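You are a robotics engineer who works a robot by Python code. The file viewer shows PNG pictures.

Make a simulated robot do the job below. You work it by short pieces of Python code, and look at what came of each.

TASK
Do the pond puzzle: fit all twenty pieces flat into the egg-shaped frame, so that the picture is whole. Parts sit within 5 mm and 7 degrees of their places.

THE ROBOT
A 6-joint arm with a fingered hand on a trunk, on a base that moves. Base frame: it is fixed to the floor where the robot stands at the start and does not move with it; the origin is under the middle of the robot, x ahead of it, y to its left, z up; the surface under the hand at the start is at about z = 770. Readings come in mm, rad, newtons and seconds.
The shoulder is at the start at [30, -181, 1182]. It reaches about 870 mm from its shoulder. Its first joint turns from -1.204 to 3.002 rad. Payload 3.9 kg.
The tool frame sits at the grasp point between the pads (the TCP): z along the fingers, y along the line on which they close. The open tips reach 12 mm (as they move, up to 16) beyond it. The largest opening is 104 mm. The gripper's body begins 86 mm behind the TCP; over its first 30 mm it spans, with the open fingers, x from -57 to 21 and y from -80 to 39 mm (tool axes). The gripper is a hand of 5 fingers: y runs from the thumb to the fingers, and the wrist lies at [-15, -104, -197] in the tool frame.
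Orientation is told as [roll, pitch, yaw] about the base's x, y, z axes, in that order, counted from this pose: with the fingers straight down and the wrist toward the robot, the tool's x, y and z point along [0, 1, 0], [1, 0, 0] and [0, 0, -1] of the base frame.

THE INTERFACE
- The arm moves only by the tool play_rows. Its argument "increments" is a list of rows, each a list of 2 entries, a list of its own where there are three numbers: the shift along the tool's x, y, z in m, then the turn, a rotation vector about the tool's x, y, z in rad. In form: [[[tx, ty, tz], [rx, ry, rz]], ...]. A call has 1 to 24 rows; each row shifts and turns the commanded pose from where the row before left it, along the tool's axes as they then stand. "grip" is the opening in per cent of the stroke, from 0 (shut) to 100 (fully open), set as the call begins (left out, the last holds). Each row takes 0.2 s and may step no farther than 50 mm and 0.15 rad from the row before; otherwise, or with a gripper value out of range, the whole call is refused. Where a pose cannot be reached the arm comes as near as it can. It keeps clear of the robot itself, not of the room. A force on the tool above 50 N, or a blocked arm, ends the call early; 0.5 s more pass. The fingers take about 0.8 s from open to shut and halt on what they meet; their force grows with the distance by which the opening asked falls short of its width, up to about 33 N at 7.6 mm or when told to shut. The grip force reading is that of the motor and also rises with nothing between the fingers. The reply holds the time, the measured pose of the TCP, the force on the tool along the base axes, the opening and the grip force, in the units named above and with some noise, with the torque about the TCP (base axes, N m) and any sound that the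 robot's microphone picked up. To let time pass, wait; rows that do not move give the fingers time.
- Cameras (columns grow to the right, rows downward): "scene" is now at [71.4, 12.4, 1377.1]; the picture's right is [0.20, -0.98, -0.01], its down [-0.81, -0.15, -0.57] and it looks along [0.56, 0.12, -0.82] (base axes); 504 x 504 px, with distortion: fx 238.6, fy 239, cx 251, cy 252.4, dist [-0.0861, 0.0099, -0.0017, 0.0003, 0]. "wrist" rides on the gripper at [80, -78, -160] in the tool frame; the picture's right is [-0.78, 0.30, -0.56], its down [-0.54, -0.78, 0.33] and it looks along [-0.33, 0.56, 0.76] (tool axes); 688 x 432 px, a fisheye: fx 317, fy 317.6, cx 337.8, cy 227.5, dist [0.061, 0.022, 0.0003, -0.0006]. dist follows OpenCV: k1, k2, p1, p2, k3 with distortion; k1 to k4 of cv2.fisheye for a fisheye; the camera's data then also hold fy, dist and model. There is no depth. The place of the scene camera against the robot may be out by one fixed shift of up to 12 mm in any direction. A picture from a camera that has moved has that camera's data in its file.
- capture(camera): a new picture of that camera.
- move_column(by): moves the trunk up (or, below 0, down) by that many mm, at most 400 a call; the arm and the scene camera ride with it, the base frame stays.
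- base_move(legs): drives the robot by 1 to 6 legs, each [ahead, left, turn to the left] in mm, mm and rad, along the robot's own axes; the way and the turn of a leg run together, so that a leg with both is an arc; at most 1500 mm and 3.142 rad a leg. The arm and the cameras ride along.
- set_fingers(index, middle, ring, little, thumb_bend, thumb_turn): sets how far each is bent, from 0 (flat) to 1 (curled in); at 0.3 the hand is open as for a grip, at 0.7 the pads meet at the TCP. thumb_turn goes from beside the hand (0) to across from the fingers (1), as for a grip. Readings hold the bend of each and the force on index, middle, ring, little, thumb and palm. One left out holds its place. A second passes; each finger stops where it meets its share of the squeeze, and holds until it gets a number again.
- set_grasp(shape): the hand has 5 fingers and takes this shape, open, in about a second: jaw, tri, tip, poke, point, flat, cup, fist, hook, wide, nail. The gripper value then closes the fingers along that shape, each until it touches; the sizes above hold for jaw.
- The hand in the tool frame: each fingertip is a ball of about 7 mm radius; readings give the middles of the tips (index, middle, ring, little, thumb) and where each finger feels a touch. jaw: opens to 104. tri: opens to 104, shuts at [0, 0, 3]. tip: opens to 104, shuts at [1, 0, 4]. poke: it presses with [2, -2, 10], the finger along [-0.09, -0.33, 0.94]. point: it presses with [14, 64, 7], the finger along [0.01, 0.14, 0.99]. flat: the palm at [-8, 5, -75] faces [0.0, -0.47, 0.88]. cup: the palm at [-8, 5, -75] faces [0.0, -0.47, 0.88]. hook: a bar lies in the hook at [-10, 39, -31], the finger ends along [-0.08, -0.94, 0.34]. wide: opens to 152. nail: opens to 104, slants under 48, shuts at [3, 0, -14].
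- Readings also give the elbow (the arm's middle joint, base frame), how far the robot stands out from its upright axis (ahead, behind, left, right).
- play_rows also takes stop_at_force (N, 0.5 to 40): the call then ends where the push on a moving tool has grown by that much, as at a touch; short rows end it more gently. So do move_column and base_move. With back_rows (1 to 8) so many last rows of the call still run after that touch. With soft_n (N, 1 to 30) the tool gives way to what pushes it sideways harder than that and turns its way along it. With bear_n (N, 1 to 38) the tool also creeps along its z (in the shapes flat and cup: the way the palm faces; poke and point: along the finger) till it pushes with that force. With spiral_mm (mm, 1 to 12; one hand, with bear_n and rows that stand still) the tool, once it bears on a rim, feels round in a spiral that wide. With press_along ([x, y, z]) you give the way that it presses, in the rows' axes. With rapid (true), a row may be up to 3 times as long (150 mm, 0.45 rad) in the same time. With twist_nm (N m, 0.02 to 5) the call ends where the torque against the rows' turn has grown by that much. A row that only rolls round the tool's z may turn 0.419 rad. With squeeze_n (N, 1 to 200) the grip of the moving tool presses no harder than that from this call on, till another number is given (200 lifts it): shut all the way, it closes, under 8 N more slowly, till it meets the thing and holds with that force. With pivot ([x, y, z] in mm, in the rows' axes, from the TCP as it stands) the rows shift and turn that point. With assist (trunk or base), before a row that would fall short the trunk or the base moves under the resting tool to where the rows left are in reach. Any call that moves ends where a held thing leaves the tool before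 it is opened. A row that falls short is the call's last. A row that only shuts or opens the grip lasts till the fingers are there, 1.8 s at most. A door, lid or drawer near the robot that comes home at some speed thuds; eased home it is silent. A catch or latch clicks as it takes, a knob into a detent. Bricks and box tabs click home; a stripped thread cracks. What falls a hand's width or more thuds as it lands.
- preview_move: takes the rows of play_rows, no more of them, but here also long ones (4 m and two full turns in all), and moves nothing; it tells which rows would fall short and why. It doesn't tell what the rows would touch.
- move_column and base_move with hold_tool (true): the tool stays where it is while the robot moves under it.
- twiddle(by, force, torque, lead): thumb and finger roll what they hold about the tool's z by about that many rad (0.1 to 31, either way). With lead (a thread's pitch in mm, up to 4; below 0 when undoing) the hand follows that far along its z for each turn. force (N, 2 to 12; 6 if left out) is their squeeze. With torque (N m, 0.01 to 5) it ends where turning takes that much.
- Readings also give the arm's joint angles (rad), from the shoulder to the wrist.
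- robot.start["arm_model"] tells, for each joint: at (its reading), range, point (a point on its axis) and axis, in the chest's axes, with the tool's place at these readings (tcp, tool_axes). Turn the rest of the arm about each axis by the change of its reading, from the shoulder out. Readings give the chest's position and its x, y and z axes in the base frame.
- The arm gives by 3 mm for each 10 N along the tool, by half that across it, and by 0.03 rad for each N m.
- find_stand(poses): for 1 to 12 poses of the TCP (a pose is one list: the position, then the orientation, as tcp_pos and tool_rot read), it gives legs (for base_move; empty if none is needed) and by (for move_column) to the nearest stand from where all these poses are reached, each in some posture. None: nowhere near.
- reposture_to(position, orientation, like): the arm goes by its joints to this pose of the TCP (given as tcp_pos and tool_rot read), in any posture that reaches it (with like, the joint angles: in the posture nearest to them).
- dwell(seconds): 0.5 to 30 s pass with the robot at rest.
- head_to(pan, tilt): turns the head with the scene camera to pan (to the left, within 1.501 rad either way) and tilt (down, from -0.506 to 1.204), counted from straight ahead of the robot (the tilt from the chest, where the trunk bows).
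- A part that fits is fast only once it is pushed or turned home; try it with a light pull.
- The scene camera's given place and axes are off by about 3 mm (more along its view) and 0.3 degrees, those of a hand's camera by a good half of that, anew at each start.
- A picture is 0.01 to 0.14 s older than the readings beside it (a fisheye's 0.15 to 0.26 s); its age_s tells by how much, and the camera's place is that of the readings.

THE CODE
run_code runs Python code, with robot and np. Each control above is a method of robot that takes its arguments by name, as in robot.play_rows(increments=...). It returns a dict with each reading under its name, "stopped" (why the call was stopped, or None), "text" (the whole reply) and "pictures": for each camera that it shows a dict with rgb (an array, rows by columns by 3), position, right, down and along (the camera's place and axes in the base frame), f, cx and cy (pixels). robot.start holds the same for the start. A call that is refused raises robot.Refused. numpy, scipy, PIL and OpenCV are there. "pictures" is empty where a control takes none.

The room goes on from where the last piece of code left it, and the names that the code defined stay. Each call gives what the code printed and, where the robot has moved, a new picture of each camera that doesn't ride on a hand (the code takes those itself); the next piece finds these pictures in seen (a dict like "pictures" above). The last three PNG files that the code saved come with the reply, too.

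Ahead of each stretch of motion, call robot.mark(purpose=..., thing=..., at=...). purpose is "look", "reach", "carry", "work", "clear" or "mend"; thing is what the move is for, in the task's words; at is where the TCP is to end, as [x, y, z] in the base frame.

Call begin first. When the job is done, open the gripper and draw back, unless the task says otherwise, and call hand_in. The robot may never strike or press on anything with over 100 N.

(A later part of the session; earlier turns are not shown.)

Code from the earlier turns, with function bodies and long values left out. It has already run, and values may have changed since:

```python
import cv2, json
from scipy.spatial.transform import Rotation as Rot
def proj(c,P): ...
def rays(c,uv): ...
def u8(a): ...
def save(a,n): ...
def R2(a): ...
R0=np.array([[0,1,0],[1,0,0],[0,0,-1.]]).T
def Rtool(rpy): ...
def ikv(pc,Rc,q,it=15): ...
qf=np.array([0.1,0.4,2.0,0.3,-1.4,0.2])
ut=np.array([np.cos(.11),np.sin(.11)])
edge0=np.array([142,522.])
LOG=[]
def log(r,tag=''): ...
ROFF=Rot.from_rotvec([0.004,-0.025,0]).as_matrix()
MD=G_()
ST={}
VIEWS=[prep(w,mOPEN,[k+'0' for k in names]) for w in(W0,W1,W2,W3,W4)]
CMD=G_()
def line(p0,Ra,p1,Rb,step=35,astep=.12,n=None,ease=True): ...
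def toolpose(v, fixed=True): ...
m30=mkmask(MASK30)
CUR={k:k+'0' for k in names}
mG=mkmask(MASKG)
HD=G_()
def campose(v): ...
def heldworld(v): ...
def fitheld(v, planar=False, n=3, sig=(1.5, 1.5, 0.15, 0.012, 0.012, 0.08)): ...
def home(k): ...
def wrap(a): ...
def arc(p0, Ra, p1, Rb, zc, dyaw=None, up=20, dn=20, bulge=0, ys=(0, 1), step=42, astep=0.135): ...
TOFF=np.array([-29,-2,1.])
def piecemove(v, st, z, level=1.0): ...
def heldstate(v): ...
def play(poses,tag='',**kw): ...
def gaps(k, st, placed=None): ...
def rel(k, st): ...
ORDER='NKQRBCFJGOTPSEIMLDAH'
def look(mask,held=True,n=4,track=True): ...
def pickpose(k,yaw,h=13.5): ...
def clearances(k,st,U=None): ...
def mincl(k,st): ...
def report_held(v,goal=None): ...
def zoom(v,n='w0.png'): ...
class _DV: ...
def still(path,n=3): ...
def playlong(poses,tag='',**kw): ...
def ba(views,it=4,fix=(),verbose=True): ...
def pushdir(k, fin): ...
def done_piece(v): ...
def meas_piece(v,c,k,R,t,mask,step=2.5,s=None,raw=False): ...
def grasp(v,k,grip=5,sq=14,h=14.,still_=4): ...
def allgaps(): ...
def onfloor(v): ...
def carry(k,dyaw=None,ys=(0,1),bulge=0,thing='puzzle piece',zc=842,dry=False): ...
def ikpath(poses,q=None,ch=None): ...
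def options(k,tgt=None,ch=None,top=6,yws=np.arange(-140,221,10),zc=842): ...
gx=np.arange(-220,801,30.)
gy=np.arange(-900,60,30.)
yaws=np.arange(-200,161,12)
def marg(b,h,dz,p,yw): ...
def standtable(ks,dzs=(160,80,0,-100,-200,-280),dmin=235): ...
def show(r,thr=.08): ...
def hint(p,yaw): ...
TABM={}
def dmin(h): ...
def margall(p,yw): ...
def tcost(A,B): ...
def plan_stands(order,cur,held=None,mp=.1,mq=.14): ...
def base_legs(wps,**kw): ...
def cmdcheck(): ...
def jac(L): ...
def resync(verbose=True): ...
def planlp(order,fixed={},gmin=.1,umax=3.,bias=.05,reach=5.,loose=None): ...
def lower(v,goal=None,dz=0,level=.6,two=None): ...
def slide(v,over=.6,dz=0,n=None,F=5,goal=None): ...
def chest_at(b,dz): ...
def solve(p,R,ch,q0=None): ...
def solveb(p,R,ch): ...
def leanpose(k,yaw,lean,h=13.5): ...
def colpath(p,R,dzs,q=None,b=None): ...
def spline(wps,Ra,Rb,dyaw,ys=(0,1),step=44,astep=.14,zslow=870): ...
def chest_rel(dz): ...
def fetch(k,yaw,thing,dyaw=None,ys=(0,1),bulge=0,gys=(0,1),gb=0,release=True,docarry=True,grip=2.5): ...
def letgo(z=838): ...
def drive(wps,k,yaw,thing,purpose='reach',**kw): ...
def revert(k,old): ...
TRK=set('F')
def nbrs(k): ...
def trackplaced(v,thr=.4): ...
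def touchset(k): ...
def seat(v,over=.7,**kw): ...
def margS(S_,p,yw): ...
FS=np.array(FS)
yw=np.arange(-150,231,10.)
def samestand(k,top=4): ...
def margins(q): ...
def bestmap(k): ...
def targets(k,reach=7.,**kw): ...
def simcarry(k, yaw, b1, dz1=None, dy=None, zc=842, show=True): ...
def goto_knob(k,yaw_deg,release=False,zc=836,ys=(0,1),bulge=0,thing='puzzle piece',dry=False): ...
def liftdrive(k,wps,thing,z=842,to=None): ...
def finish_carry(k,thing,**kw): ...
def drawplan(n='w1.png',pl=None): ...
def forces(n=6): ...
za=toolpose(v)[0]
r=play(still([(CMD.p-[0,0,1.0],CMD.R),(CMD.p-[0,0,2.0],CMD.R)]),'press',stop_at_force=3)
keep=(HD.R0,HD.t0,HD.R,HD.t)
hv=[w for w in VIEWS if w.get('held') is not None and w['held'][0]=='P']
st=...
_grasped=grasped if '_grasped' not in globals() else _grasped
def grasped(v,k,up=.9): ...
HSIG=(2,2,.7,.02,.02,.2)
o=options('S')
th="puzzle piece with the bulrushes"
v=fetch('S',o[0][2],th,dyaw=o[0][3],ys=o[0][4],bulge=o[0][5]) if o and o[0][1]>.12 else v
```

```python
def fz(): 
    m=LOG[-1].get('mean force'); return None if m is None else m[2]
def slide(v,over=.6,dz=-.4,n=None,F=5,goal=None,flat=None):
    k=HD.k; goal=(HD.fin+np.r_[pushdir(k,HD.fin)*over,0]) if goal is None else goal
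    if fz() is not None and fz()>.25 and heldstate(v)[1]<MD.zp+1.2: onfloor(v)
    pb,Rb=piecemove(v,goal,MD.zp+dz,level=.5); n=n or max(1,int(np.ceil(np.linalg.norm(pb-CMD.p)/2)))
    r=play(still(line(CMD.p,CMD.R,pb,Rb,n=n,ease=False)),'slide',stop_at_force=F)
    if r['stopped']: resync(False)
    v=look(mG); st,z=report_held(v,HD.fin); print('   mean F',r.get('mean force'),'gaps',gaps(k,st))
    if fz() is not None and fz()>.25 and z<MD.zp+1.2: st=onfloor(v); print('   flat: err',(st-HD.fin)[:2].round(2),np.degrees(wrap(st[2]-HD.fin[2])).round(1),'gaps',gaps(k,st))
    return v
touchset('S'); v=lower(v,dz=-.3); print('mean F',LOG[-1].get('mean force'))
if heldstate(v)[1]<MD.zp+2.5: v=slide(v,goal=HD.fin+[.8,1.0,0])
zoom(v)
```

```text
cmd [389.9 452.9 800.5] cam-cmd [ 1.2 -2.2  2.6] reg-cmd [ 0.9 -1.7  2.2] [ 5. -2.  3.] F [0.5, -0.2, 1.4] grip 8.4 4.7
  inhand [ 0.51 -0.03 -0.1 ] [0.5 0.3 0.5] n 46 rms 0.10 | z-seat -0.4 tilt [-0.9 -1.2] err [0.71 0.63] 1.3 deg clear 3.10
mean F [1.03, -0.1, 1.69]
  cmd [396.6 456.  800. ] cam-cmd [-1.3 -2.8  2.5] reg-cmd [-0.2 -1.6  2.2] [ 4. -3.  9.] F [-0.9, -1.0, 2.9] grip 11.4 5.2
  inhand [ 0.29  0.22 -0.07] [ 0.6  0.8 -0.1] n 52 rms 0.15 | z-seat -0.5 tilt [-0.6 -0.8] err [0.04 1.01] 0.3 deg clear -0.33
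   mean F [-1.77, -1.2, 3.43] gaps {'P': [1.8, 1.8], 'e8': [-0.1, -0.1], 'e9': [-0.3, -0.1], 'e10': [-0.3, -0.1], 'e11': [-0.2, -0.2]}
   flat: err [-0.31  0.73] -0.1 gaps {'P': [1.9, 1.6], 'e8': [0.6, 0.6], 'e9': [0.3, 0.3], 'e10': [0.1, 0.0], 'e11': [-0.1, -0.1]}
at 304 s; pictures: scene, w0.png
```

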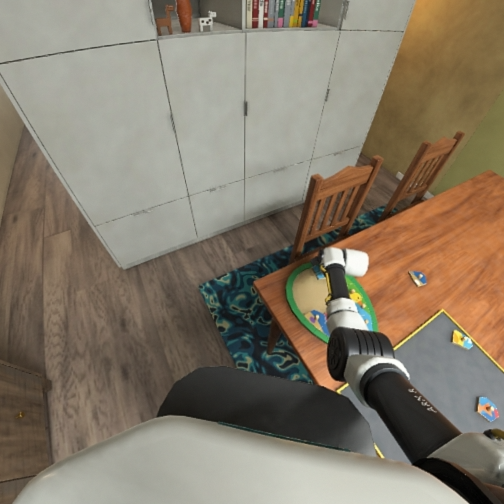

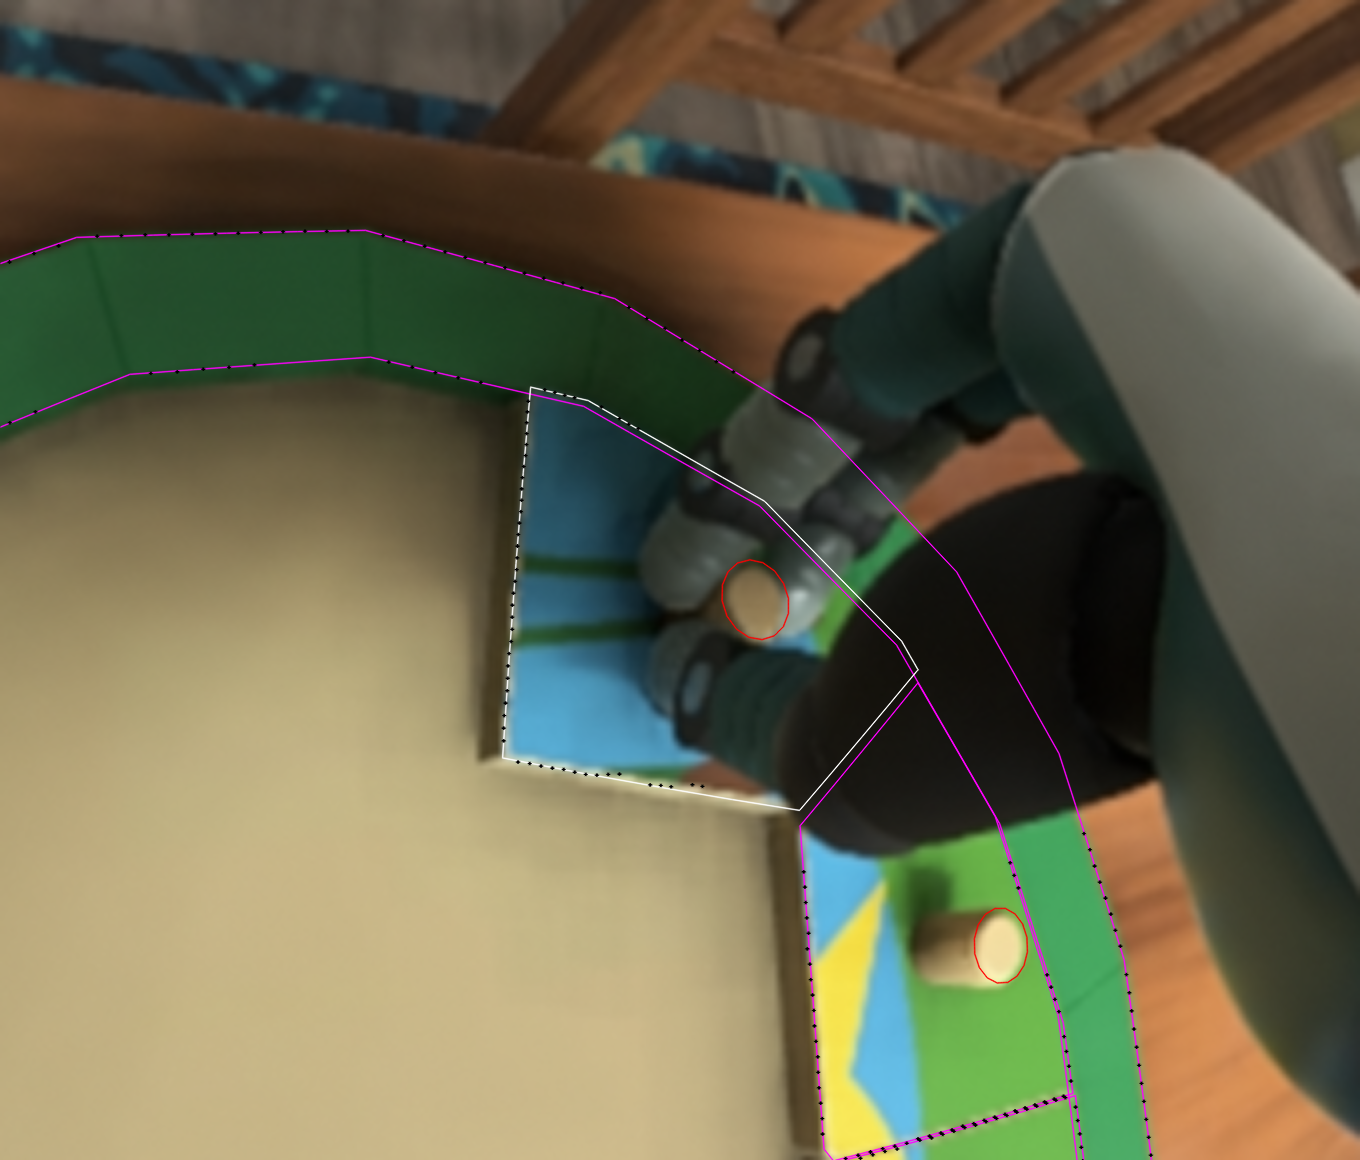

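```python
def release(v):
    k=HD.k; done_piece(v); st0=ST[CUR[k]].copy(); touchset(k)
    robot.mark(purpose='clear',thing='the placed puzzle piece',at=[float(x) for x in np.r_[CMD.p[:2],838]])
    play([(CMD.p,CMD.R)],'open',grip=30); w=look(m30,held=False); d=ST[CUR[k]]-st0; Rt=toolpose(w)[1]
    print('  release moved',k,d[:2].round(2),np.degrees(d[2]).round(1),'tool axes',(Rt.T@np.r_[d[:2],0])[:2].round(2),'gaps',gaps(k,ST[CUR[k]])); return w
w=release(v); zoom(w); print(gx[[0,-1]],gy[[0,-1]],yaws[[0,-1]],qf,TABM[80].shape)
```

```text
release moved S [0. 0.] 0.0 tool axes [0. 0.] gaps {'P': [1.9, 1.6], 'e8': [0.6, 0.6], 'e9': [0.3, 0.3], 'e10': [0.1, 0.0], 'e11': [-0.1, -0.1]}
[-220.  800.] [-900.   30.] [-200  160] [ 0.1  0.4  2.   0.3 -1.4  0.2] (35, 32, 31)
at 306 s; pictures: scene, w0.png
```

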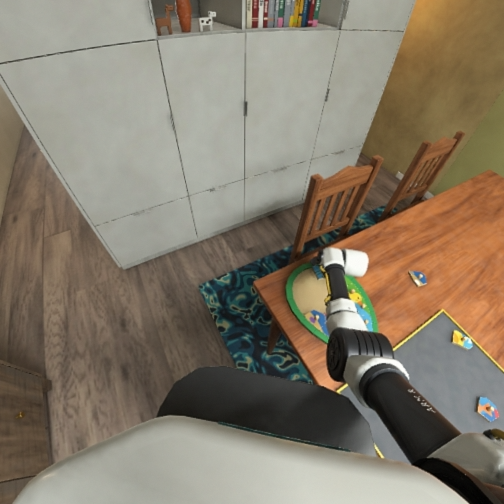

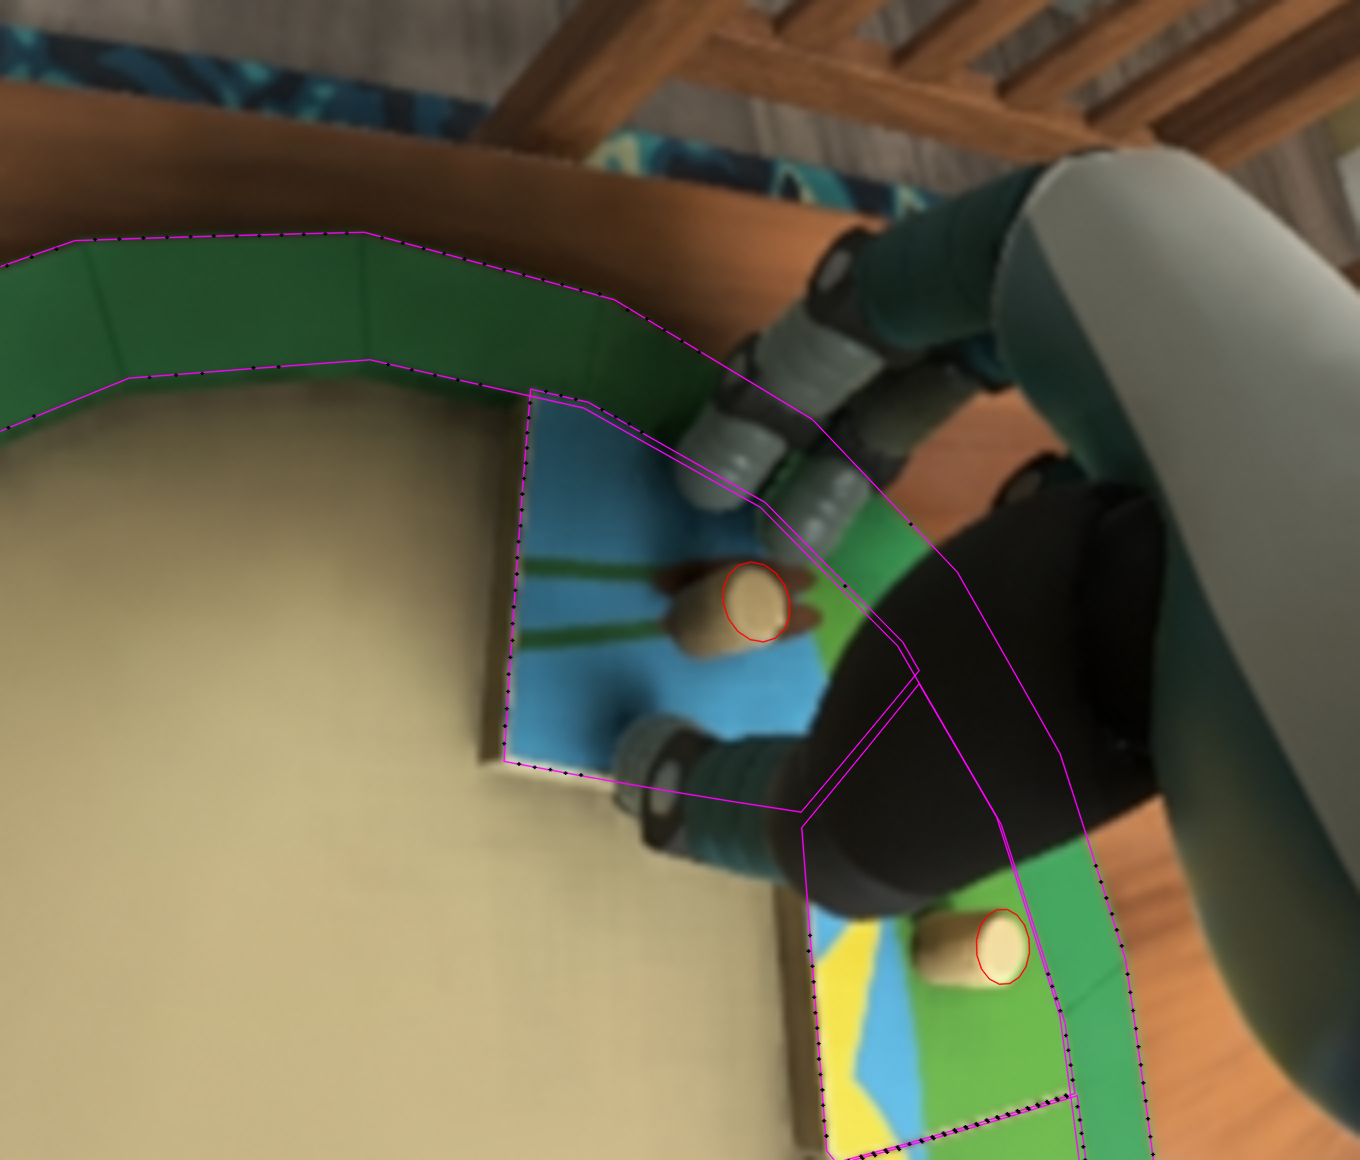

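```python
import time as _t; t0=_t.time()
GX,GY,GW=np.meshgrid(gx,gy,np.radians(yaws),indexing='ij'); TABM={}
Rw=Rot.from_euler('z',GW.ravel()[:,None]).as_matrix()@R0
for dz in(0,40,80,120,160):
    cp,cR=chest_rel(dz); c2=(cp+cR@TOFF,cR@ROFF); q=np.tile(qf,(GX.size,1)); q[:,5]=-GW.ravel()+.3; mg=np.full(GX.size,9.)
    for z,it in((800,35),(840,8)):
        P=np.c_[GX.ravel(),GY.ravel(),np.full(GX.size,z)]; q,e=ikv((P-c2[0])@c2[1],c2[1].T@Rw,q,it); m=margins(q); m[e>2e-3]=-.3; mg=np.minimum(mg,m)
    TABM[dz]=np.clip(mg,-.3,1).reshape(GX.shape)
print(_t.time()-t0)
ST_=[]
for h in np.arange(.5,1.56,.1):
  for y in range(-240,261,35):
    for dd in(2,40,90,150):
        x=edge0[0]+((edge0[1]-y)*ut[1]-dmin(h)-dd)/ut[0]
        if np.hypot(x-236,y-447)<315 or np.hypot(x-318,y+296)<315: continue
        for dz in(40,80,120,160): ST_.append([x,y,h,dz])
STANDS=np.array(ST_); TT_=tcost(STANDS,STANDS); print(len(STANDS))
b=LOG[-1]['robot x, y, heading']; pl=plan_stands('EIMLDAH',[b[0],b[1],b[2],160],mp=.12,mq=.2); print(_t.time()-t0)
```

```text
44.493218421936035
2640
total 46.8
E [ -20.33 -240.      1.2   160.  ] [-155.25  180.      1.2   160.  ] [  50.   -108.32    0.24    0.22]
I [-132.06  -30.      1.2   160.  ] [-200.15   40.      1.2   160.  ] [-10.    17.97   0.19   0.37]
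M [-200.15   40.      1.2   160.  ] [-200.15   40.      1.2   160.  ] [ 140.   -111.22    0.2     0.25]
L [-200.15   40.      1.2   160.  ] [-46.22  40.     1.4  160.  ] [-30.    -5.51   0.14   0.23]
D [-46.22  40.     1.4  120.  ] [-46.22  40.     1.4  120.  ] [-60.   222.53   0.25   0.38]
A [-46.22  40.     1.4   40.  ] [-139.79   40.      1.2    40.  ] [30.   13.6   0.24  0.2 ]
H [-139.79   40.      1.2   160.  ] [-139.79   40.      1.2   160.  ] [  0.   -46.64   0.12   0.26]
47.573142290115356
at 306 s; pictures: none, as the robot has not moved
```

```python
pl=plan_stands('EIMLDAH',[b[0],b[1],b[2],160],mp=.2,mq=.28)
pl=plan_stands('EMILDAH',[b[0],b[1],b[2],160],mp=.2,mq=.28)
pl=plan_stands('EIMLADH',[b[0],b[1],b[2],160],mp=.2,mq=.28)
pl=plan_stands('EIMLAHD',[b[0],b[1],b[2],160],mp=.2,mq=.28)
done=[x for x in ORDER if CUR[x] and CUR[x][1]!='0']; fx={x:rel(x,ST[CUR[x]]) for x in done}
for o in('EIMLDAH','EMILDAH','EIMLADH','EIMLAHD','MEDILAH','MDEILAH','MDEILHA','MDEHLIA','MDHEILA','MDEIALH','MDEIAHL','EIAMLDH','EIAMDLH','EIAMDHL','MDHLEIA','MDHLAIE','MDHLEAI'):
    p_,_,_=planlp(done+list(o),fx,gmin=.05,loose=.02); print(o,[float(round(p_[x][2],1)) for x in o])
```

```text
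total 59.8
E [ -25.36 -240.      1.     80.  ] [-155.25  180.      1.2   160.  ] [  60.   -108.32    0.3     0.29]
I [ -36.96 -135.      0.9   160.  ] [-148.69   75.      0.9   160.  ] [70.   17.97  0.23  0.29]
M [-148.69   75.      0.9   160.  ] [-148.69   75.      0.9   160.  ] [ 150.   -111.22    0.27    0.34]
L [-148.69   75.      0.9   160.  ] [-46.22  40.     1.4  160.  ] [-20.    -5.51   0.21   0.29]
D [-46.22  40.     1.4  120.  ] [-46.22  40.     1.4  120.  ] [-60.   222.53   0.25   0.38]
A [-46.22  40.     1.4   40.  ] [-130.89    5.      1.4    40.  ] [10.   13.6   0.25  0.36]
H [-197.45  -30.      0.9    40.  ] [-197.45  -30.      1.1    40.  ] [ 20.   -46.64   0.27   0.29]
total 60.5
E [ -25.36 -240.      1.     80.  ] [-155.25  180.      1.2   160.  ] [  60.   -108.32    0.3     0.29]
M [-98.38  75.     1.   160.  ] [-98.38  75.     1.   160.  ] [ 150.   -111.22    0.4     0.34]
I [-98.38  75.     1.   160.  ] [-209.05   75.      1.1   160.  ] [-20.    17.97   0.23   0.3 ]
L [-205.19   40.      1.    160.  ] [-46.22  40.     1.4  160.  ] [-20.    -5.51   0.23   0.29]
D [-46.22  40.     1.4  120.  ] [-46.22  40.     1.4  120.  ] [-60.   222.53   0.25   0.38]
A [-46.22  40.     1.4   40.  ] [-130.89    5.      1.4    40.  ] [10.   13.6   0.25  0.36]
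H [-197.45  -30.      0.9    40.  ] [-197.45  -30.      1.1    40.  ] [ 20.   -46.64   0.27   0.29]
total 64.6
E [ -25.36 -240.      1.     80.  ] [-155.25  180.      1.2   160.  ] [  60.   -108.32    0.3     0.29]
I [ -36.96 -135.      0.9   160.  ] [-148.69   75.      0.9   160.  ] [70.   17.97  0.23  0.29]
M [-148.69   75.      0.9   160.  ] [-148.69   75.      0.9   160.  ] [ 150.   -111.22    0.27    0.34]
L [-148.69   75.      0.9   160.  ] [-46.22  40.     1.4  160.  ] [-20.    -5.51   0.21   0.29]
A [-46.22  40.     1.4   40.  ] [-80.59   5.     1.5   40.  ] [30.   13.6   0.24  0.31]
D [-46.22  40.     1.4  120.  ] [-46.22  40.     1.4  120.  ] [-60.   222.53   0.25   0.38]
H [-137.09  -30.      1.    120.  ] [-132.06  -30.      1.2   120.  ] [ 30.   -46.64   0.22   0.29]
total 63.2
E [ -25.36 -240.      1.     80.  ] [-155.25  180.      1.2   160.  ] [  60.   -108.32    0.3     0.29]
I [ -36.96 -135.      0.9   160.  ] [-148.69   75.      0.9   160.  ] [70.   17.97  0.23  0.29]
M [-148.69   75.      0.9   160.  ] [-148.69   75.      0.9   160.  ] [ 150.   -111.22    0.27    0.34]
L [-148.69   75.      0.9   160.  ] [-46.22  40.     1.4  160.  ] [-20.    -5.51   0.21   0.29]
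A [-46.22  40.     1.4   40.  ] [-76.72 -30.     1.5   40.  ] [30.   13.6   0.24  0.33]
H [ -40.82 -100.      0.9    40.  ] [-34.63 -65.     1.3   40.  ] [120.   -46.64   0.27   0.39]
D [-34.63 -65.     1.3   40.  ] [-34.63 -65.     1.5   40.  ] [-60.   222.53   0.25   0.29]
EIMLDAH [3.0, 3.0, 3.0, 2.5, 1.3, 1.5, 1.8]
EMILDAH [3.0, 3.0, 3.0, 2.5, 1.3, 1.5, 1.8]
EIMLADH [3.0, 3.0, 3.0, 2.5, 1.5, 1.3, 1.8]
EIMLAHD [3.0, 3.0, 3.0, 2.6, 1.5, 1.9, 1.3]
MEDILAH [3.0, 1.5, 1.5, 2.7, 1.7, 1.9, 1.6]
MDEILAH [3.0, 1.5, 1.5, 2.7, 1.7, 1.9, 1.6]
MDEILHA [3.0, 1.5, 1.5, 2.8, 1.6, 1.9, 1.6]
MDEHLIA [3.0, 1.5, 1.5, 2.3, 2.0, 1.6, 1.5]
MDHEILA [3.0, 1.5, 2.1, 1.5, 3.0, 1.8, 1.6]
MDEIALH [3.0, 1.5, 1.5, 2.7, 2.0, 1.5, 1.7]
MDEIAHL [3.0, 1.5, 1.5, 2.7, 2.0, 1.7, 1.5]
EIAMLDH [3.0, 2.7, 2.0, 2.8, 1.5, 1.6, 1.7]
EIAMDLH [2.7, 2.7, 2.0, 2.6, 1.8, 1.5, 1.7]
EIAMDHL [2.7, 2.7, 2.0, 2.6, 1.8, 1.7, 1.5]
MDHLEIA [3.0, 1.0, 2.1, 3.0, 1.5, 1.9, 1.4]
MDHLAIE [3.0, 1.0, 2.2, 3.0, 1.4, 1.9, 1.5]
MDHLEAI [3.0, 1.0, 2.1, 3.0, 1.5, 1.4, 1.9]
at 306 s; pictures: none, as the robot has not moved
```

```python
cand=[w for w in VIEWS if w['position'][1]<-150]
print([(LOG[w['log']]['tag'],w['position'].round().tolist()) for w in cand])
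def foot(w,b,r=300):
    o=u8(cv2.resize(w['rgb'],None,fx=1.5,fy=1.5)).copy(); a=np.linspace(0,2*np.pi,90)
    for z,col in((0,(255,0,0)),(300,(255,255,0))):
        P=np.c_[b[0]+r*np.cos(a),b[1]+r*np.sin(a),np.full(90,z)]; m=((P-w['position'])@w['along'])>0
        for q in proj(w,P[m]): cv2.circle(o,(int(q[0]*1.5),int(q[1]*1.5)),2,col,-1)
    return o
sel=[w for w in cand if LOG[w['log']]['tag']=='reach'][-4:]
ims=[foot(w,(-24,-240)) for w in sel]; save(np.vstack([np.hstack(ims[:2]),np.hstack(ims[2:4])]) if len(ims)==4 else np.vstack(ims),'w0.png')
```

```text
[('reach', [496.0, -275.0, 988.0]), ('close', [494.0, -276.0, 959.0]), ('reach', [232.0, -170.0, 989.0]), ('close', [235.0, -172.0, 958.0]), ('reach', [502.0, -170.0, 989.0]), ('close', [500.0, -168.0, 960.0]), ('reach', [511.0, -220.0, 991.0]), ('close', [513.0, -218.0, 961.0]), ('reach', [364.0, -190.0, 990.0]), ('close', [365.0, -186.0, 960.0]), ('reach', [527.0, -318.0, 987.0]), ('close', [526.0, -319.0, 961.0])]
at 306 s; pictures: none, as the robot has not moved
```

View /w0.png

```text
The path /w0.png does not exist. Please provide a valid path.
```

```python
import os; print(os.getcwd(),len(sel))
sel=[w for w in VIEWS if w['position'][1]<-60 and LOG[w['log']]['tag']=='reach'][-4:]; print([w['position'].round().tolist() for w in sel])
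ims=[foot(w,(-24,-240)) for w in sel]; save(np.vstack([np.hstack(ims[:2]),np.hstack(ims[2:4])]),'floor.png')
```

```text
/workdir/runs/start0 4
Traceback (most recent call last):
  File "code135", line 2, in <module>
    sel=[w for w in VIEWS if w['position'][1]<-60 and LOG[w['log']]['tag']=='reach'][-4:]; print([w['position'].round().tolist() for w in sel])
                                                          ~^^^^^^^
KeyError: 'log'
at 306 s; pictures: none, as the robot has not moved
```

```python
sel=[w for w in VIEWS if w['position'][1]<-60 and 'log' in w and LOG[w['log']]['tag']=='reach'][-4:]; print([w['position'].round().tolist() for w in sel])
ims=[foot(w,(-24,-240)) for w in sel]; save(np.vstack([np.hstack(ims[:2]),np.hstack(ims[2:4])]),'floor.png')
```

```text
[[511.0, -220.0, 991.0], [364.0, -190.0, 990.0], [527.0, -318.0, 987.0], [378.0, -92.0, 989.0]]
at 306 s; pictures: none, as the robot has not moved
```

View /workdir/runs/start0/floor.png

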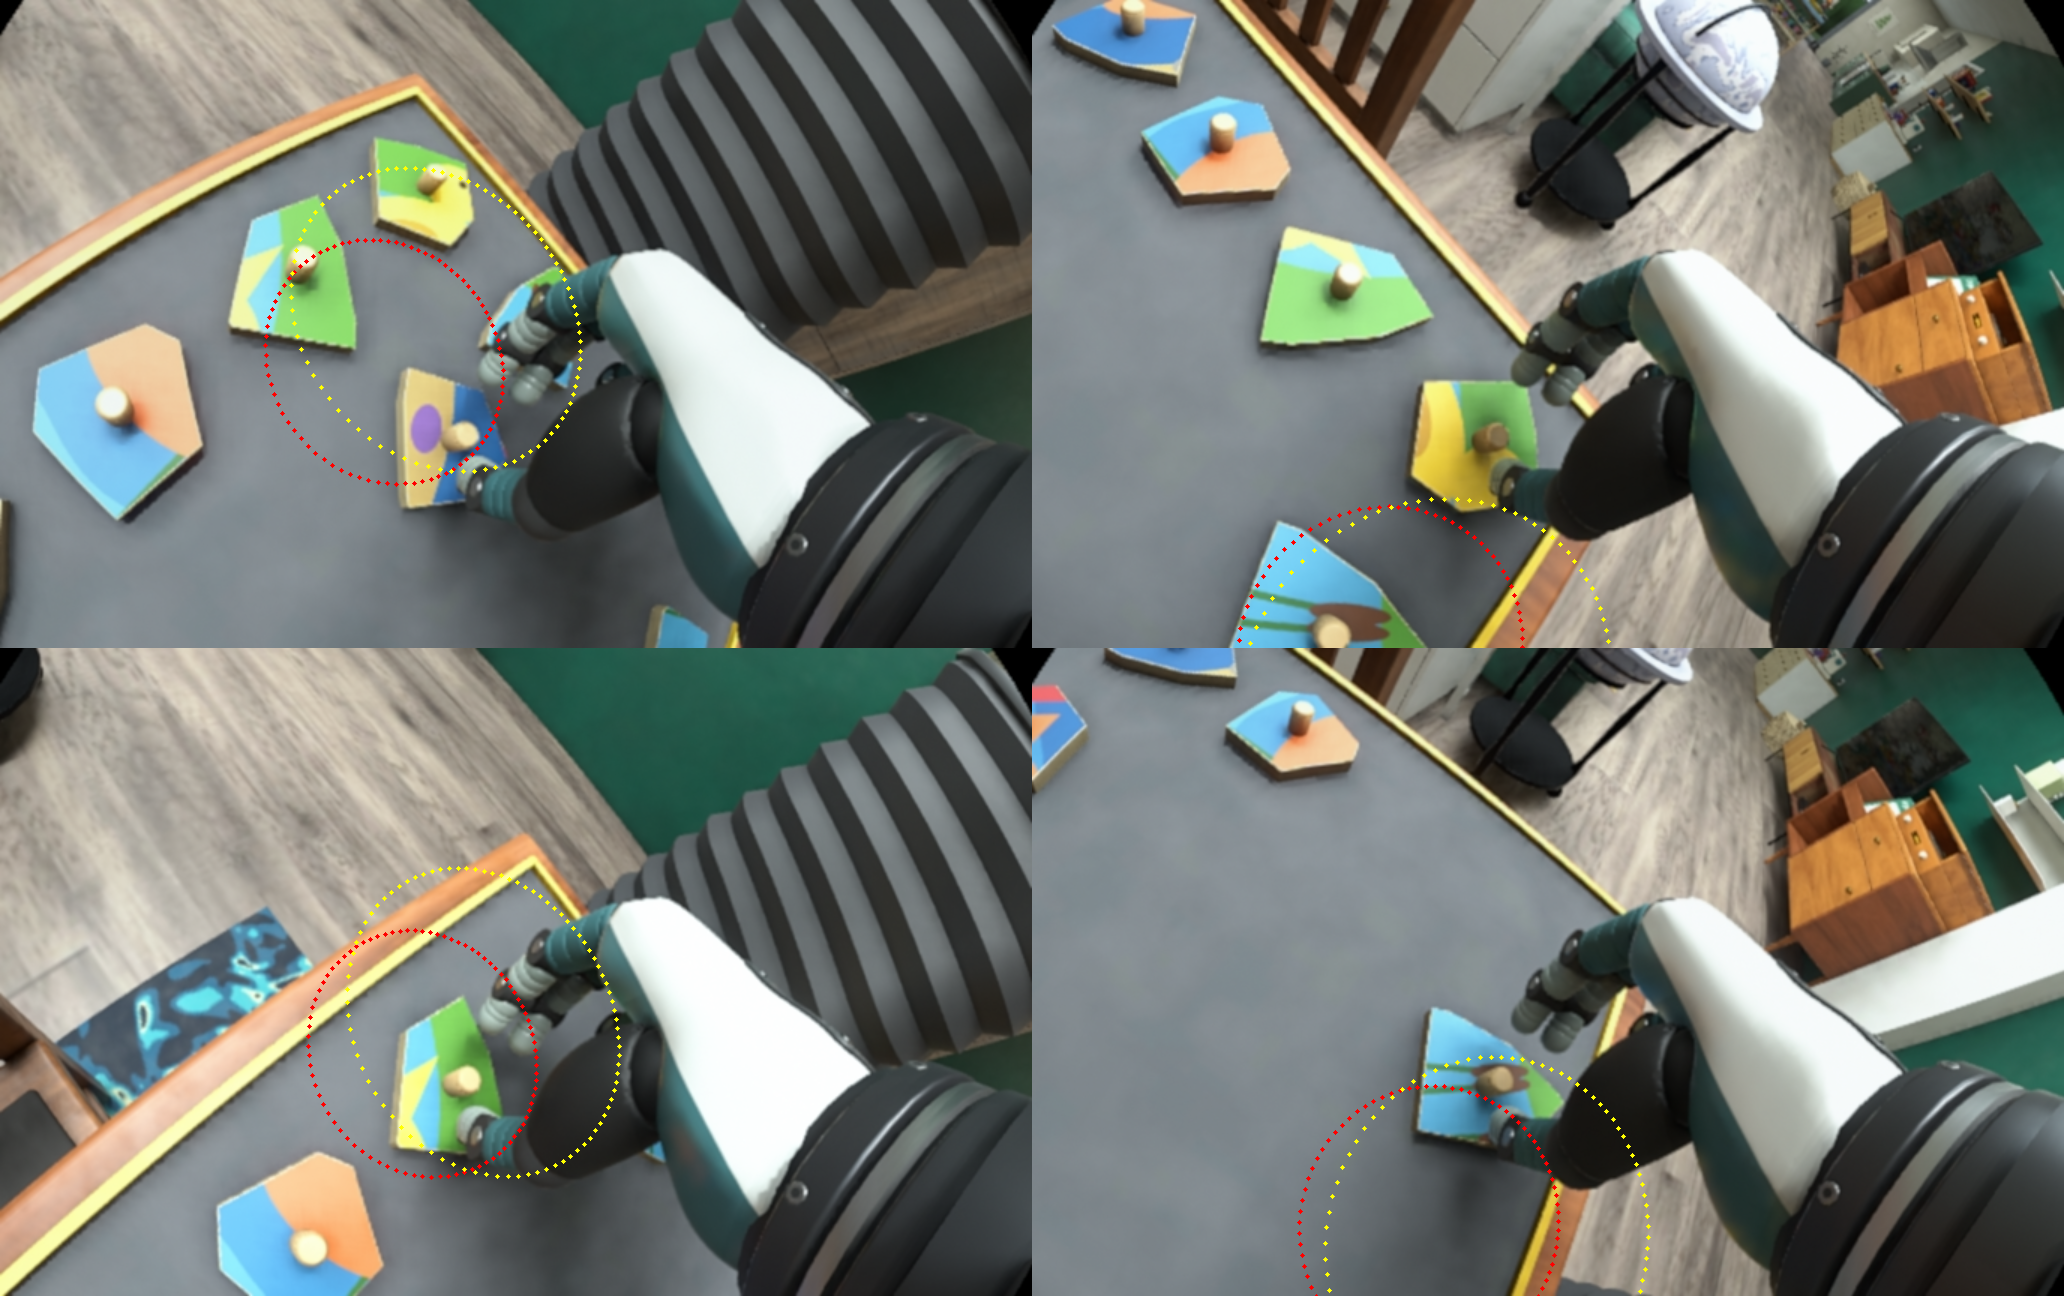

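```python
sc=robot.capture(camera='scene')['pictures']['scene']; uv=np.array([[50,388.],[45,480],[50,195],[125,268]]); d=rays(sc,uv); print((sc['position']+d*(-sc['position'][2]/d[:,2])[:,None]).round())
def simcarry2(k,yaw,b0,dz0,b1,dz1=None,dy=None,zc=842):
    dz1=dz0 if dz1 is None else dz1; ch0=chest_at(b0,dz0)
    p,R=pickpose(k,np.radians(yaw)); q=qf.copy(); q[5]=-(np.radians(yaw)-b0[2])+.3
    q,m0,el=solve(p,R,ch0,q); q2=q[2]; p[2]=zc; q,m1,el=solve(p,R,ch0,q)
    Rz=Rot.from_rotvec([0,0,b1[2]-b0[2]]).as_matrix(); p=Rz@(p-np.r_[b0[:2],0])+np.r_[b1[:2],max(0,dz1-dz0)]; R=Rz@R
    t=home(k); d=wrap(t[2]-ST[CUR[k]][2]) if dy is None else np.radians(dy); Rb=Rtool([0,0,np.radians(yaw)+d]); p1=np.r_[t[:2],MD.zp+14]; best=None
    for bl in(0,-50,-100,50):
        for ys in((0,1),(0,.7),(.3,1)):
            path=arc(p,R,p1+[0,0,14],Rb,max(zc,p[2]),dyaw=d-(b1[2]-b0[2]),up=0,dn=18,ys=ys,bulge=bl,step=44,astep=.14)+[(p1,Rb)]; Q,mg=ikpath(path,q,chest_at(b1,dz1))
            if best is None or mg.min()>best[0]+.03: best=(round(float(mg.min()),2),round(float(mg[-1]),2),bl,ys,Q[-1].round(2).tolist())
    return round(float(m0),2),round(float(m1),2),best
for b0 in([-24,-240,1.2],[-24,-240,1.1],[-22,-260,1.15],[-26,-220,1.1]):
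  for yaw in(40,50,60,70):
    print(b0,yaw,simcarry2('E',yaw,b0,160,[-155,180,1.2]))
```

```text
[[-1076.   690.     0.]
 [-1095.   231.     0.]
 [-1267.  2699.     0.]
 [ -550.  1421.     0.]]
[-24, -240, 1.2] 40 (0.35, 0.3, (0.15, 0.15, 0, (0, 1), [0.7, 0.08, 0.46, -0.38, -1.63, 2.38]))
[-24, -240, 1.2] 50 (0.29, 0.28, (0.25, 0.28, 0, (0, 1), [0.59, 0.07, 0.64, -0.45, -1.63, 2.22]))
[-24, -240, 1.2] 60 (-9.0, 0.31, (0.31, 0.37, -50, (0.3, 1), [0.5, 0.07, 0.79, -0.5, -1.59, 2.06]))
[-24, -240, 1.2] 70 (-9.0, -9.0, (-1.03, -1.03, -50, (0, 1), [1.24, 0.24, -0.55, 2.41, 0.91, -0.99]))
[-24, -240, 1.1] 40 (0.37, 0.46, (0.15, 0.15, 0, (0, 1), [0.7, 0.08, 0.46, -0.38, -1.63, 2.38]))
[-24, -240, 1.1] 50 (0.18, 0.46, (0.26, 0.28, 0, (0, 1), [0.59, 0.07, 0.64, -0.45, -1.63, 2.22]))
[-24, -240, 1.1] 60 (-9.0, 0.32, (0.31, 0.37, 0, (0, 1), [0.5, 0.07, 0.79, -0.5, -1.59, 2.06]))
[-24, -240, 1.1] 70 (-9.0, -9.0, (0.38, 0.46, 50, (0, 1), [0.42, 0.06, 0.9, -0.54, -1.54, 1.91]))
[-22, -260, 1.15] 40 (0.41, 0.42, (0.15, 0.15, 0, (0, 1), [0.7, 0.08, 0.46, -0.38, -1.63, 2.38]))
[-22, -260, 1.15] 50 (0.29, 0.42, (0.25, 0.28, 0, (0, 1), [0.59, 0.07, 0.64, -0.45, -1.63, 2.22]))
[-22, -260, 1.15] 60 (-9.0, -0.19, (-1.16, -1.16, 0, (0, 0.7), [1.2, 0.24, -0.45, 2.52, 1.04, -0.95]))
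[-22, -260, 1.15] 70 (-9.0, -9.0, (-0.94, -0.82, -100, (0, 0.7), [1.21, 0.08, -0.78, -0.86, -0.81, 2.51]))
[-26, -220, 1.1] 40 (0.35, 0.44, (0.15, 0.15, 0, (0, 1), [0.7, 0.08, 0.46, -0.38, -1.63, 2.38]))
[-26, -220, 1.1] 50 (-9.0, 0.42, (0.25, 0.28, 0, (0, 1), [0.59, 0.07, 0.64, -0.45, -1.63, 2.22]))
[-26, -220, 1.1] 60 (-9.0, 0.27, (0.31, 0.37, 0, (0, 1), [0.5, 0.07, 0.79, -0.5, -1.59, 2.06]))
[-26, -220, 1.1] 70 (-9.0, -9.0, (0.35, 0.46, 50, (0, 1), [0.42, 0.06, 0.9, -0.54, -1.54, 1.91]))
at 306 s; pictures: none, as the robot has not moved
```

```python
FS=FS[FS[:,3]==160]; FS=np.r_[FS,FS[::7]+[-40,0,0,0]]
mE=margS(FS,home('E'),np.array([-61.]))[:,0]; BMm=bestmap('M'); mIpick=margS(FS,ST['I0'],yw)
for i in np.argsort(-(np.minimum(mE,.4)-np.linalg.norm(FS[:,:2]-[-23,-255],axis=1)/4000-abs(FS[:,2]-1.17)/10))[:8]: print(FS[i].round(2),mE[i].round(2),'M',BMm[0][i].round(2),BMm[1][i],'Ipick',mIpick[i].max().round(2))
print()
for i in np.argsort(-np.minimum(mE,BMm[0]))[:6]: print(FS[i].round(2),mE[i].round(2),'M',BMm[0][i].round(2),BMm[1][i],'Ipick',mIpick[i].max().round(2))
```

```text
[-206.85  260.      1.15  160.  ] 0.23 M -0.07 [  90.    -111.221] Ipick -0.3
[-179.18  260.      1.05  160.  ] 0.24 M 0.05 [ 110.    -111.221] Ipick -0.3
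[-176.97  240.      1.1   160.  ] 0.23 M -0.05 [ 110.    -111.221] Ipick -0.3
[-154.03  260.      0.95  160.  ] 0.24 M 0.21 [ 140.    -111.221] Ipick -0.3
[-149.61  220.      1.1   160.  ] 0.21 M 0.11 [ 200.    -111.221] Ipick -0.3
[-144.89  200.      1.15  160.  ] 0.2 M 0.07 [ 210.    -111.221] Ipick -0.3
[-202.12  240.      1.2   160.  ] 0.22 M -0.13 [ 100.    -111.221] Ipick -0.3
[-151.82  240.      1.05  160.  ] 0.22 M 0.17 [ 160.    -111.221] Ipick -0.3

[-126.67  240.      1.    160.  ] 0.21 M 0.21 [ 190.    -111.221] Ipick -0.3
[-154.03  260.      0.95  160.  ] 0.24 M 0.21 [ 140.    -111.221] Ipick -0.3
[-154.03  260.      1.    160.  ] 0.23 M 0.2 [ 160.    -111.221] Ipick -0.3
[-128.88  260.      0.95  160.  ] 0.19 M 0.2 [ 180.    -111.221] Ipick -0.3
[-151.82  240.      1.    160.  ] 0.21 M 0.18 [ 150.    -111.221] Ipick -0.3
[-149.61  220.      1.    160.  ] 0.17 M 0.19 [ 150.    -111.221] Ipick -0.3
at 306 s; pictures: none, as the robot has not moved
```

```python
def liftoff(z=838):
    p=CMD.p.copy(); R=CMD.R; p1=np.r_[p[:2],z]; play([(p+(p1-p)*u,R) for u in(.22,.6,1)],'lift',grip=30)
th="puzzle piece with the reed stems"
liftoff(); r=drive([(-26,-252,1.16)],'E',47,th); b0=LOG[-1]['robot x, y, heading']
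for yaw in(42,47,52):
    for b1 in([-155,180,1.2],[-150,200,1.15],[-170,215,1.15]): print(yaw,b1,simcarry2('E',yaw,b0,160,b1))
```

```text
base stop: stopped in leg 1: the robot was blocked (the scanner: something stands in the base's way); the commanded pose is now the measured one
  base [  -0.    -230.2      1.146] d 224 cmd [371.4 258.9 842.6] read [371.4, 258.9, 842.6] t 314.4
  resync [-0.1 -0.6  0.4] [-0.3  4.7  2.1]
42 [-155, 180, 1.2] (0.34, 0.3, (0.18, 0.18, 0, (0, 1), [0.67, 0.08, 0.5, -0.39, -1.64, 2.35]))
42 [-150, 200, 1.15] (0.34, 0.3, (0.2, 0.26, 0, (0, 1), [0.61, 0.05, 0.63, -0.43, -1.68, 2.31]))
42 [-170, 215, 1.15] (0.34, 0.3, (0.21, 0.27, 0, (0, 1), [0.6, 0.09, 0.64, -0.4, -1.67, 2.28]))
47 [-155, 180, 1.2] (0.38, 0.29, (0.24, 0.24, 0, (0, 1), [0.62, 0.08, 0.6, -0.43, -1.64, 2.27]))
47 [-150, 200, 1.15] (0.38, 0.29, (0.22, 0.31, 0, (0, 1), [0.56, 0.04, 0.7, -0.46, -1.67, 2.23]))
47 [-170, 215, 1.15] (0.38, 0.29, (0.24, 0.32, 0, (0, 1), [0.55, 0.08, 0.71, -0.44, -1.65, 2.21]))
52 [-155, 180, 1.2] (0.44, 0.28, (0.26, 0.3, 0, (0, 1), [0.57, 0.07, 0.68, -0.46, -1.63, 2.19]))
52 [-150, 200, 1.15] (0.44, 0.28, (0.25, 0.36, 0, (0, 1), [0.52, 0.04, 0.77, -0.5, -1.65, 2.15]))
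52 [-170, 215, 1.15] (0.44, 0.28, (0.27, 0.37, 0, (0, 1), [0.51, 0.08, 0.78, -0.47, -1.63, 2.13]))
at 314 s; pictures: scene
```

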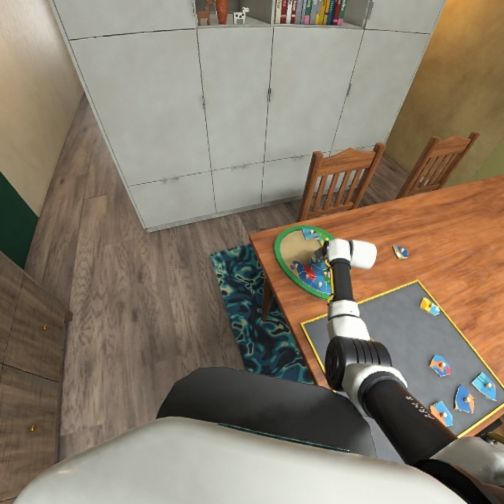

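```python
print(LOG[-1]['contact_force'],LOG[-1].get('sound'),LOG[-1]['text'][-200:] if 'text' in LOG[-1] else '')
def base_legs(wps,**kw):
    b0=np.array(LOG[-1]['robot x, y, heading'],float); b=b0.copy(); L=[]
    for w in wps:
        th_=w[2]-b[2]; d=(np.array(w[:2])-b[:2])@R2(b[2]+th_/2)/np.sinc(th_/2/np.pi); L.append([float(d[0]),float(d[1]),float(th_)]); b=np.array(w,float)
    r=log(robot.base_move(legs=L,**kw),'base'); b1=np.array(r['robot x, y, heading'])
    if r['stopped']: print('  base stop:',r['stopped']); CMD.p=np.array(r['tcp_pos'],float); CMD.R=Rtool(r['tool_rot'])
    elif not kw.get('hold_tool'):
        Rz=Rot.from_rotvec([0,0,b1[2]-b0[2]]).as_matrix(); CMD.p=Rz@(CMD.p-np.r_[b0[:2],0])+np.r_[b1[:2],0]; CMD.R=Rz@CMD.R
    LOG[-1]['cmd']=(CMD.p.copy(),CMD.R.copy())
    print('  base',b1,'d',round((edge0-b1[:2])@ut),'cmd',CMD.p.round(1),'read',r['tcp_pos'],'t',r['time']); return r
w=fetch('E',54,th,docarry=False,release=False)
if w is not None and HD.k=='E': r=liftdrive('E',[(-160,195,1.15)],th)
```

```text
[-0.4, -0.5, -0.4] None 
  reach (0, 1) 0 rows 17 margin 0.24 
  cmd [ 712.6 -249.7  828.9] cam-cmd [2.  4.6 0. ] reg-cmd [3.1 4.7 1.9] [ -2. -14.  -8.] F [0.1, -0.3, 0.8] grip 0.1 31.0
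  knob [ 0.2 -4.3 43.6]
  grip 9.9 6.0 [6.9, 9.2, 0.1, 0.1, 8.0, 0.0] [0.9, 0.6, -0.3] 322.2
  grasp turned it -11.5 deg; sd [0.042 0.08  0.002] n 65 rms 0.17 in tool [-2.   2.2 15. ]
  plan E final [-0.71 -0.   -0.  ] (as they lie [-0.76 -0.   -0.  ] ) drop off [-3.256 -5.9    0.   ] clear 3.19 viol 0.0 last [0.6, 1.4, 1.0] [1.4, 1.5, 1.8]
   final gaps {'S': [0.4, 0.9], 'e11': [-0.0, 0.0], 'e12': [0.0, 0.0], 'e13': [0.1, 0.1]}
  base [-158.1    192.4      1.153] d 334 cmd [550.8 172.8 842. ] read [550.6, 169.8, 841.8] t 327.2
  resync [-0.6 -1.9 -0.4] [0.  0.7 0.2]
at 327 s; pictures: scene, w1.png
```

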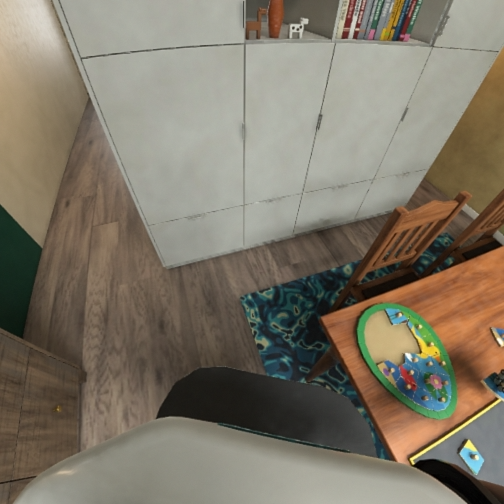

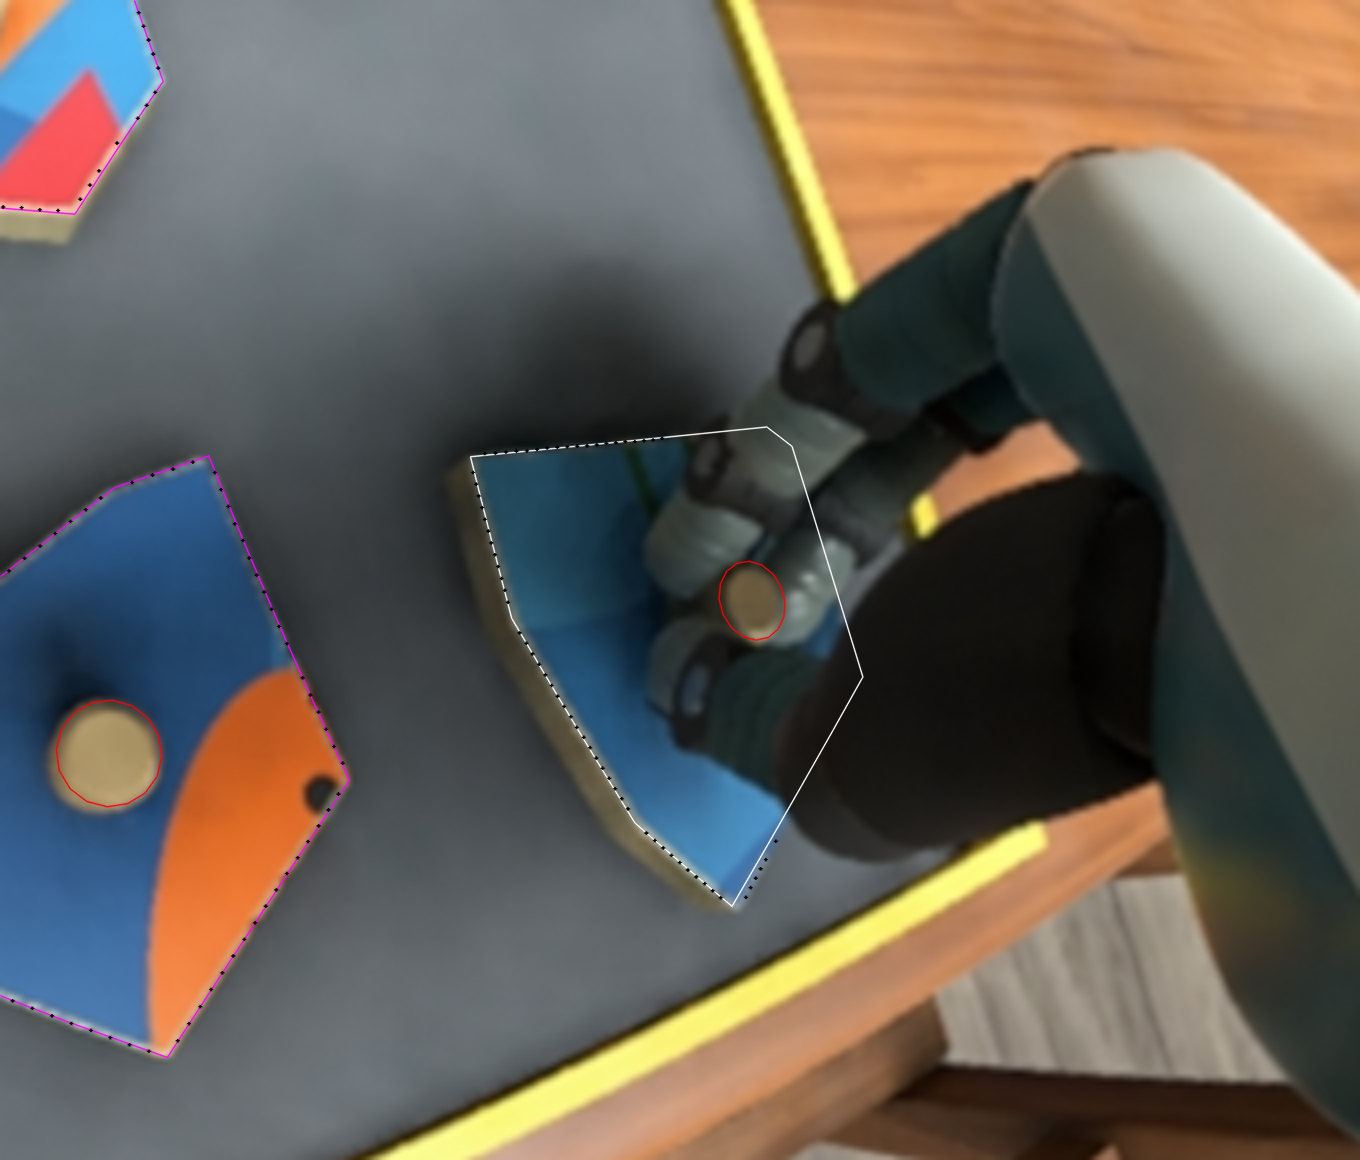

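```python
TRK.clear(); TRK.update('SP'); v=finish_carry('E',th)
```

```text
plan E final [-0.71 -0.   -0.  ] (as they lie [-0.76 -0.   -0.  ] ) drop off [-3.256 -5.9    0.   ] clear 3.19 viol 0.0 last [0.6, 1.4, 1.0] [1.4, 1.5, 1.8]
   final gaps {'S': [0.4, 0.9], 'e11': [-0.0, 0.0], 'e12': [0.0, 0.0], 'e13': [0.1, 0.1]}
  carry (0, 1) 0 842 margin 0.27 end 0.4
  shifted:  P(0.5,0.9,0.2)
  BA n 28874 px 0.115 EG [165.35 118.58   0.2 ]; d [0.28]; df [0.71]; zr [787.51]; wr [21.15]; zt [786.91]; zb [781.38]; zp [789.87]; he [-1.06  1.25 -1.5   2.57 -3.71 -0.41]; fr [360.41 327.42  -1.46]
  plan E final [-0.72 -0.   -0.  ] (as they lie [-0.771 -0.    -0.   ] ) drop off [-3.106 -5.75   0.   ] clear 3.2 viol 0.0 last [0.9, 1.5, 1.4] [1.4, 1.5, 1.9]
   final gaps {'S': [0.6, 0.9], 'e11': [0.0, 0.0], 'e12': [0.0, 0.0], 'e13': [0.1, 0.1]}
  cmd [330.5 456.7 818. ] cam-cmd [ 0.  -3.9 -1. ] reg-cmd [ 0.7 -3.3 -0.2] [-0. -1. -4.] F [0.3, 0.1, -1.1] grip 11.4 5.3
  inhand [-0.56 -0.63  0.66] [-1.2  0.9  4.4] n 52 rms 0.12 | z-seat 14.5 tilt [ 1.3 -0.7] err [-0.15 -2.76] 4.2 deg clear 1.86
   B3 [1.148 0.307 0.007] {'C': [0.5, 0.1], 'G': [0.4, 0.3], 'J': [0.2, -0.0], 'R': [0.3, 0.5], 'N': [-0.2, -0.2], 'K': [0.3, 0.5]}
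   C3 [ 1.049 -0.109  0.017] {'G': [-0.0, 0.3], 'B': [0.1, 0.5], 'K': [-0.2, 0.1], 'Q': [0.1, 1.0], 'T': [0.3, 0.8]}
   F2 [ 2.003  0.42  -0.001] {'R': [0.4, 0.2], 'J': [0.7, 0.1], 'O': [0.2, -0.1], 'e19': [0.4, 0.3], 'e20': [0.0, 0.0]}
   G1 [1.348 0.214 0.011] {'B': [0.3, 0.4], 'C': [0.3, -0.0], 'J': [1.0, 0.9]}
   J2 [1.906 0.094 0.013] {'B': [-0.0, 0.2], 'G': [0.9, 1.0], 'O': [-0.0, 0.2], 'F': [0.1, 0.7]}
   K3 [0.371 0.506 0.001] {'Q': [0.1, 0.2], 'C': [0.1, -0.2], 'B': [0.5, 0.3], 'N': [0.3, 0.0], 'e1': [0.1, 0.1], 'e2': [0.1, 0.1], 'e3': [0.1, 0.1]}
   N5 [0.35  0.904 0.007] {'K': [0.0, 0.3], 'B': [-0.2, -0.2], 'R': [0.1, 0.3], 'e22': [0.8, 0.9], 'e23': [0.4, 0.6], 'e0': [0.1, 0.3], 'e1': [-0.0, 0.1]}
   O2 [2.556 0.268 0.006] {'F': [-0.1, 0.2], 'J': [0.2, -0.0], 'e17': [0.7, 0.8], 'e18': [0.3, 0.5], 'e19': [0.1, 0.2]}
   P3 [ 0.415 -0.229  0.007] {'S': [0.9, 1.4], 'T': [1.2, 1.5], 'e6': [0.7, 0.8], 'e7': [0.8, 1.1], 'e8': [1.2, 1.4]}
   Q1 [0.578 0.079 0.   ] {'T': [-0.0, -0.1], 'C': [1.0, 0.1], 'K': [0.2, 0.1], 'e3': [0.3, 0.3], 'e4': [0.4, 0.4], 'e5': [0.5, 0.5]}
   R4 [1.472 0.771 0.002] {'N': [0.3, 0.1], 'B': [0.5, 0.3], 'F': [0.2, 0.4], 'e20': [0.6, 0.6], 'e21': [0.3, 0.4], 'e22': [-0.1, -0.0]}
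   S1 [-0.724  0.158 -0.004] {'P': [1.3, 0.9], 'e8': [0.4, 0.4], 'e9': [0.2, 0.1], 'e10': [0.0, -0.1], 'e11': [-0.1, -0.2]}
   T2 [ 1.213 -0.087  0.002] {'P': [1.5, 1.2], 'C': [0.7, 0.3], 'Q': [-0.1, -0.0], 'e5': [0.5, 0.5], 'e6': [0.7, 0.8]}
at 332 s; pictures: scene, w0.png
```

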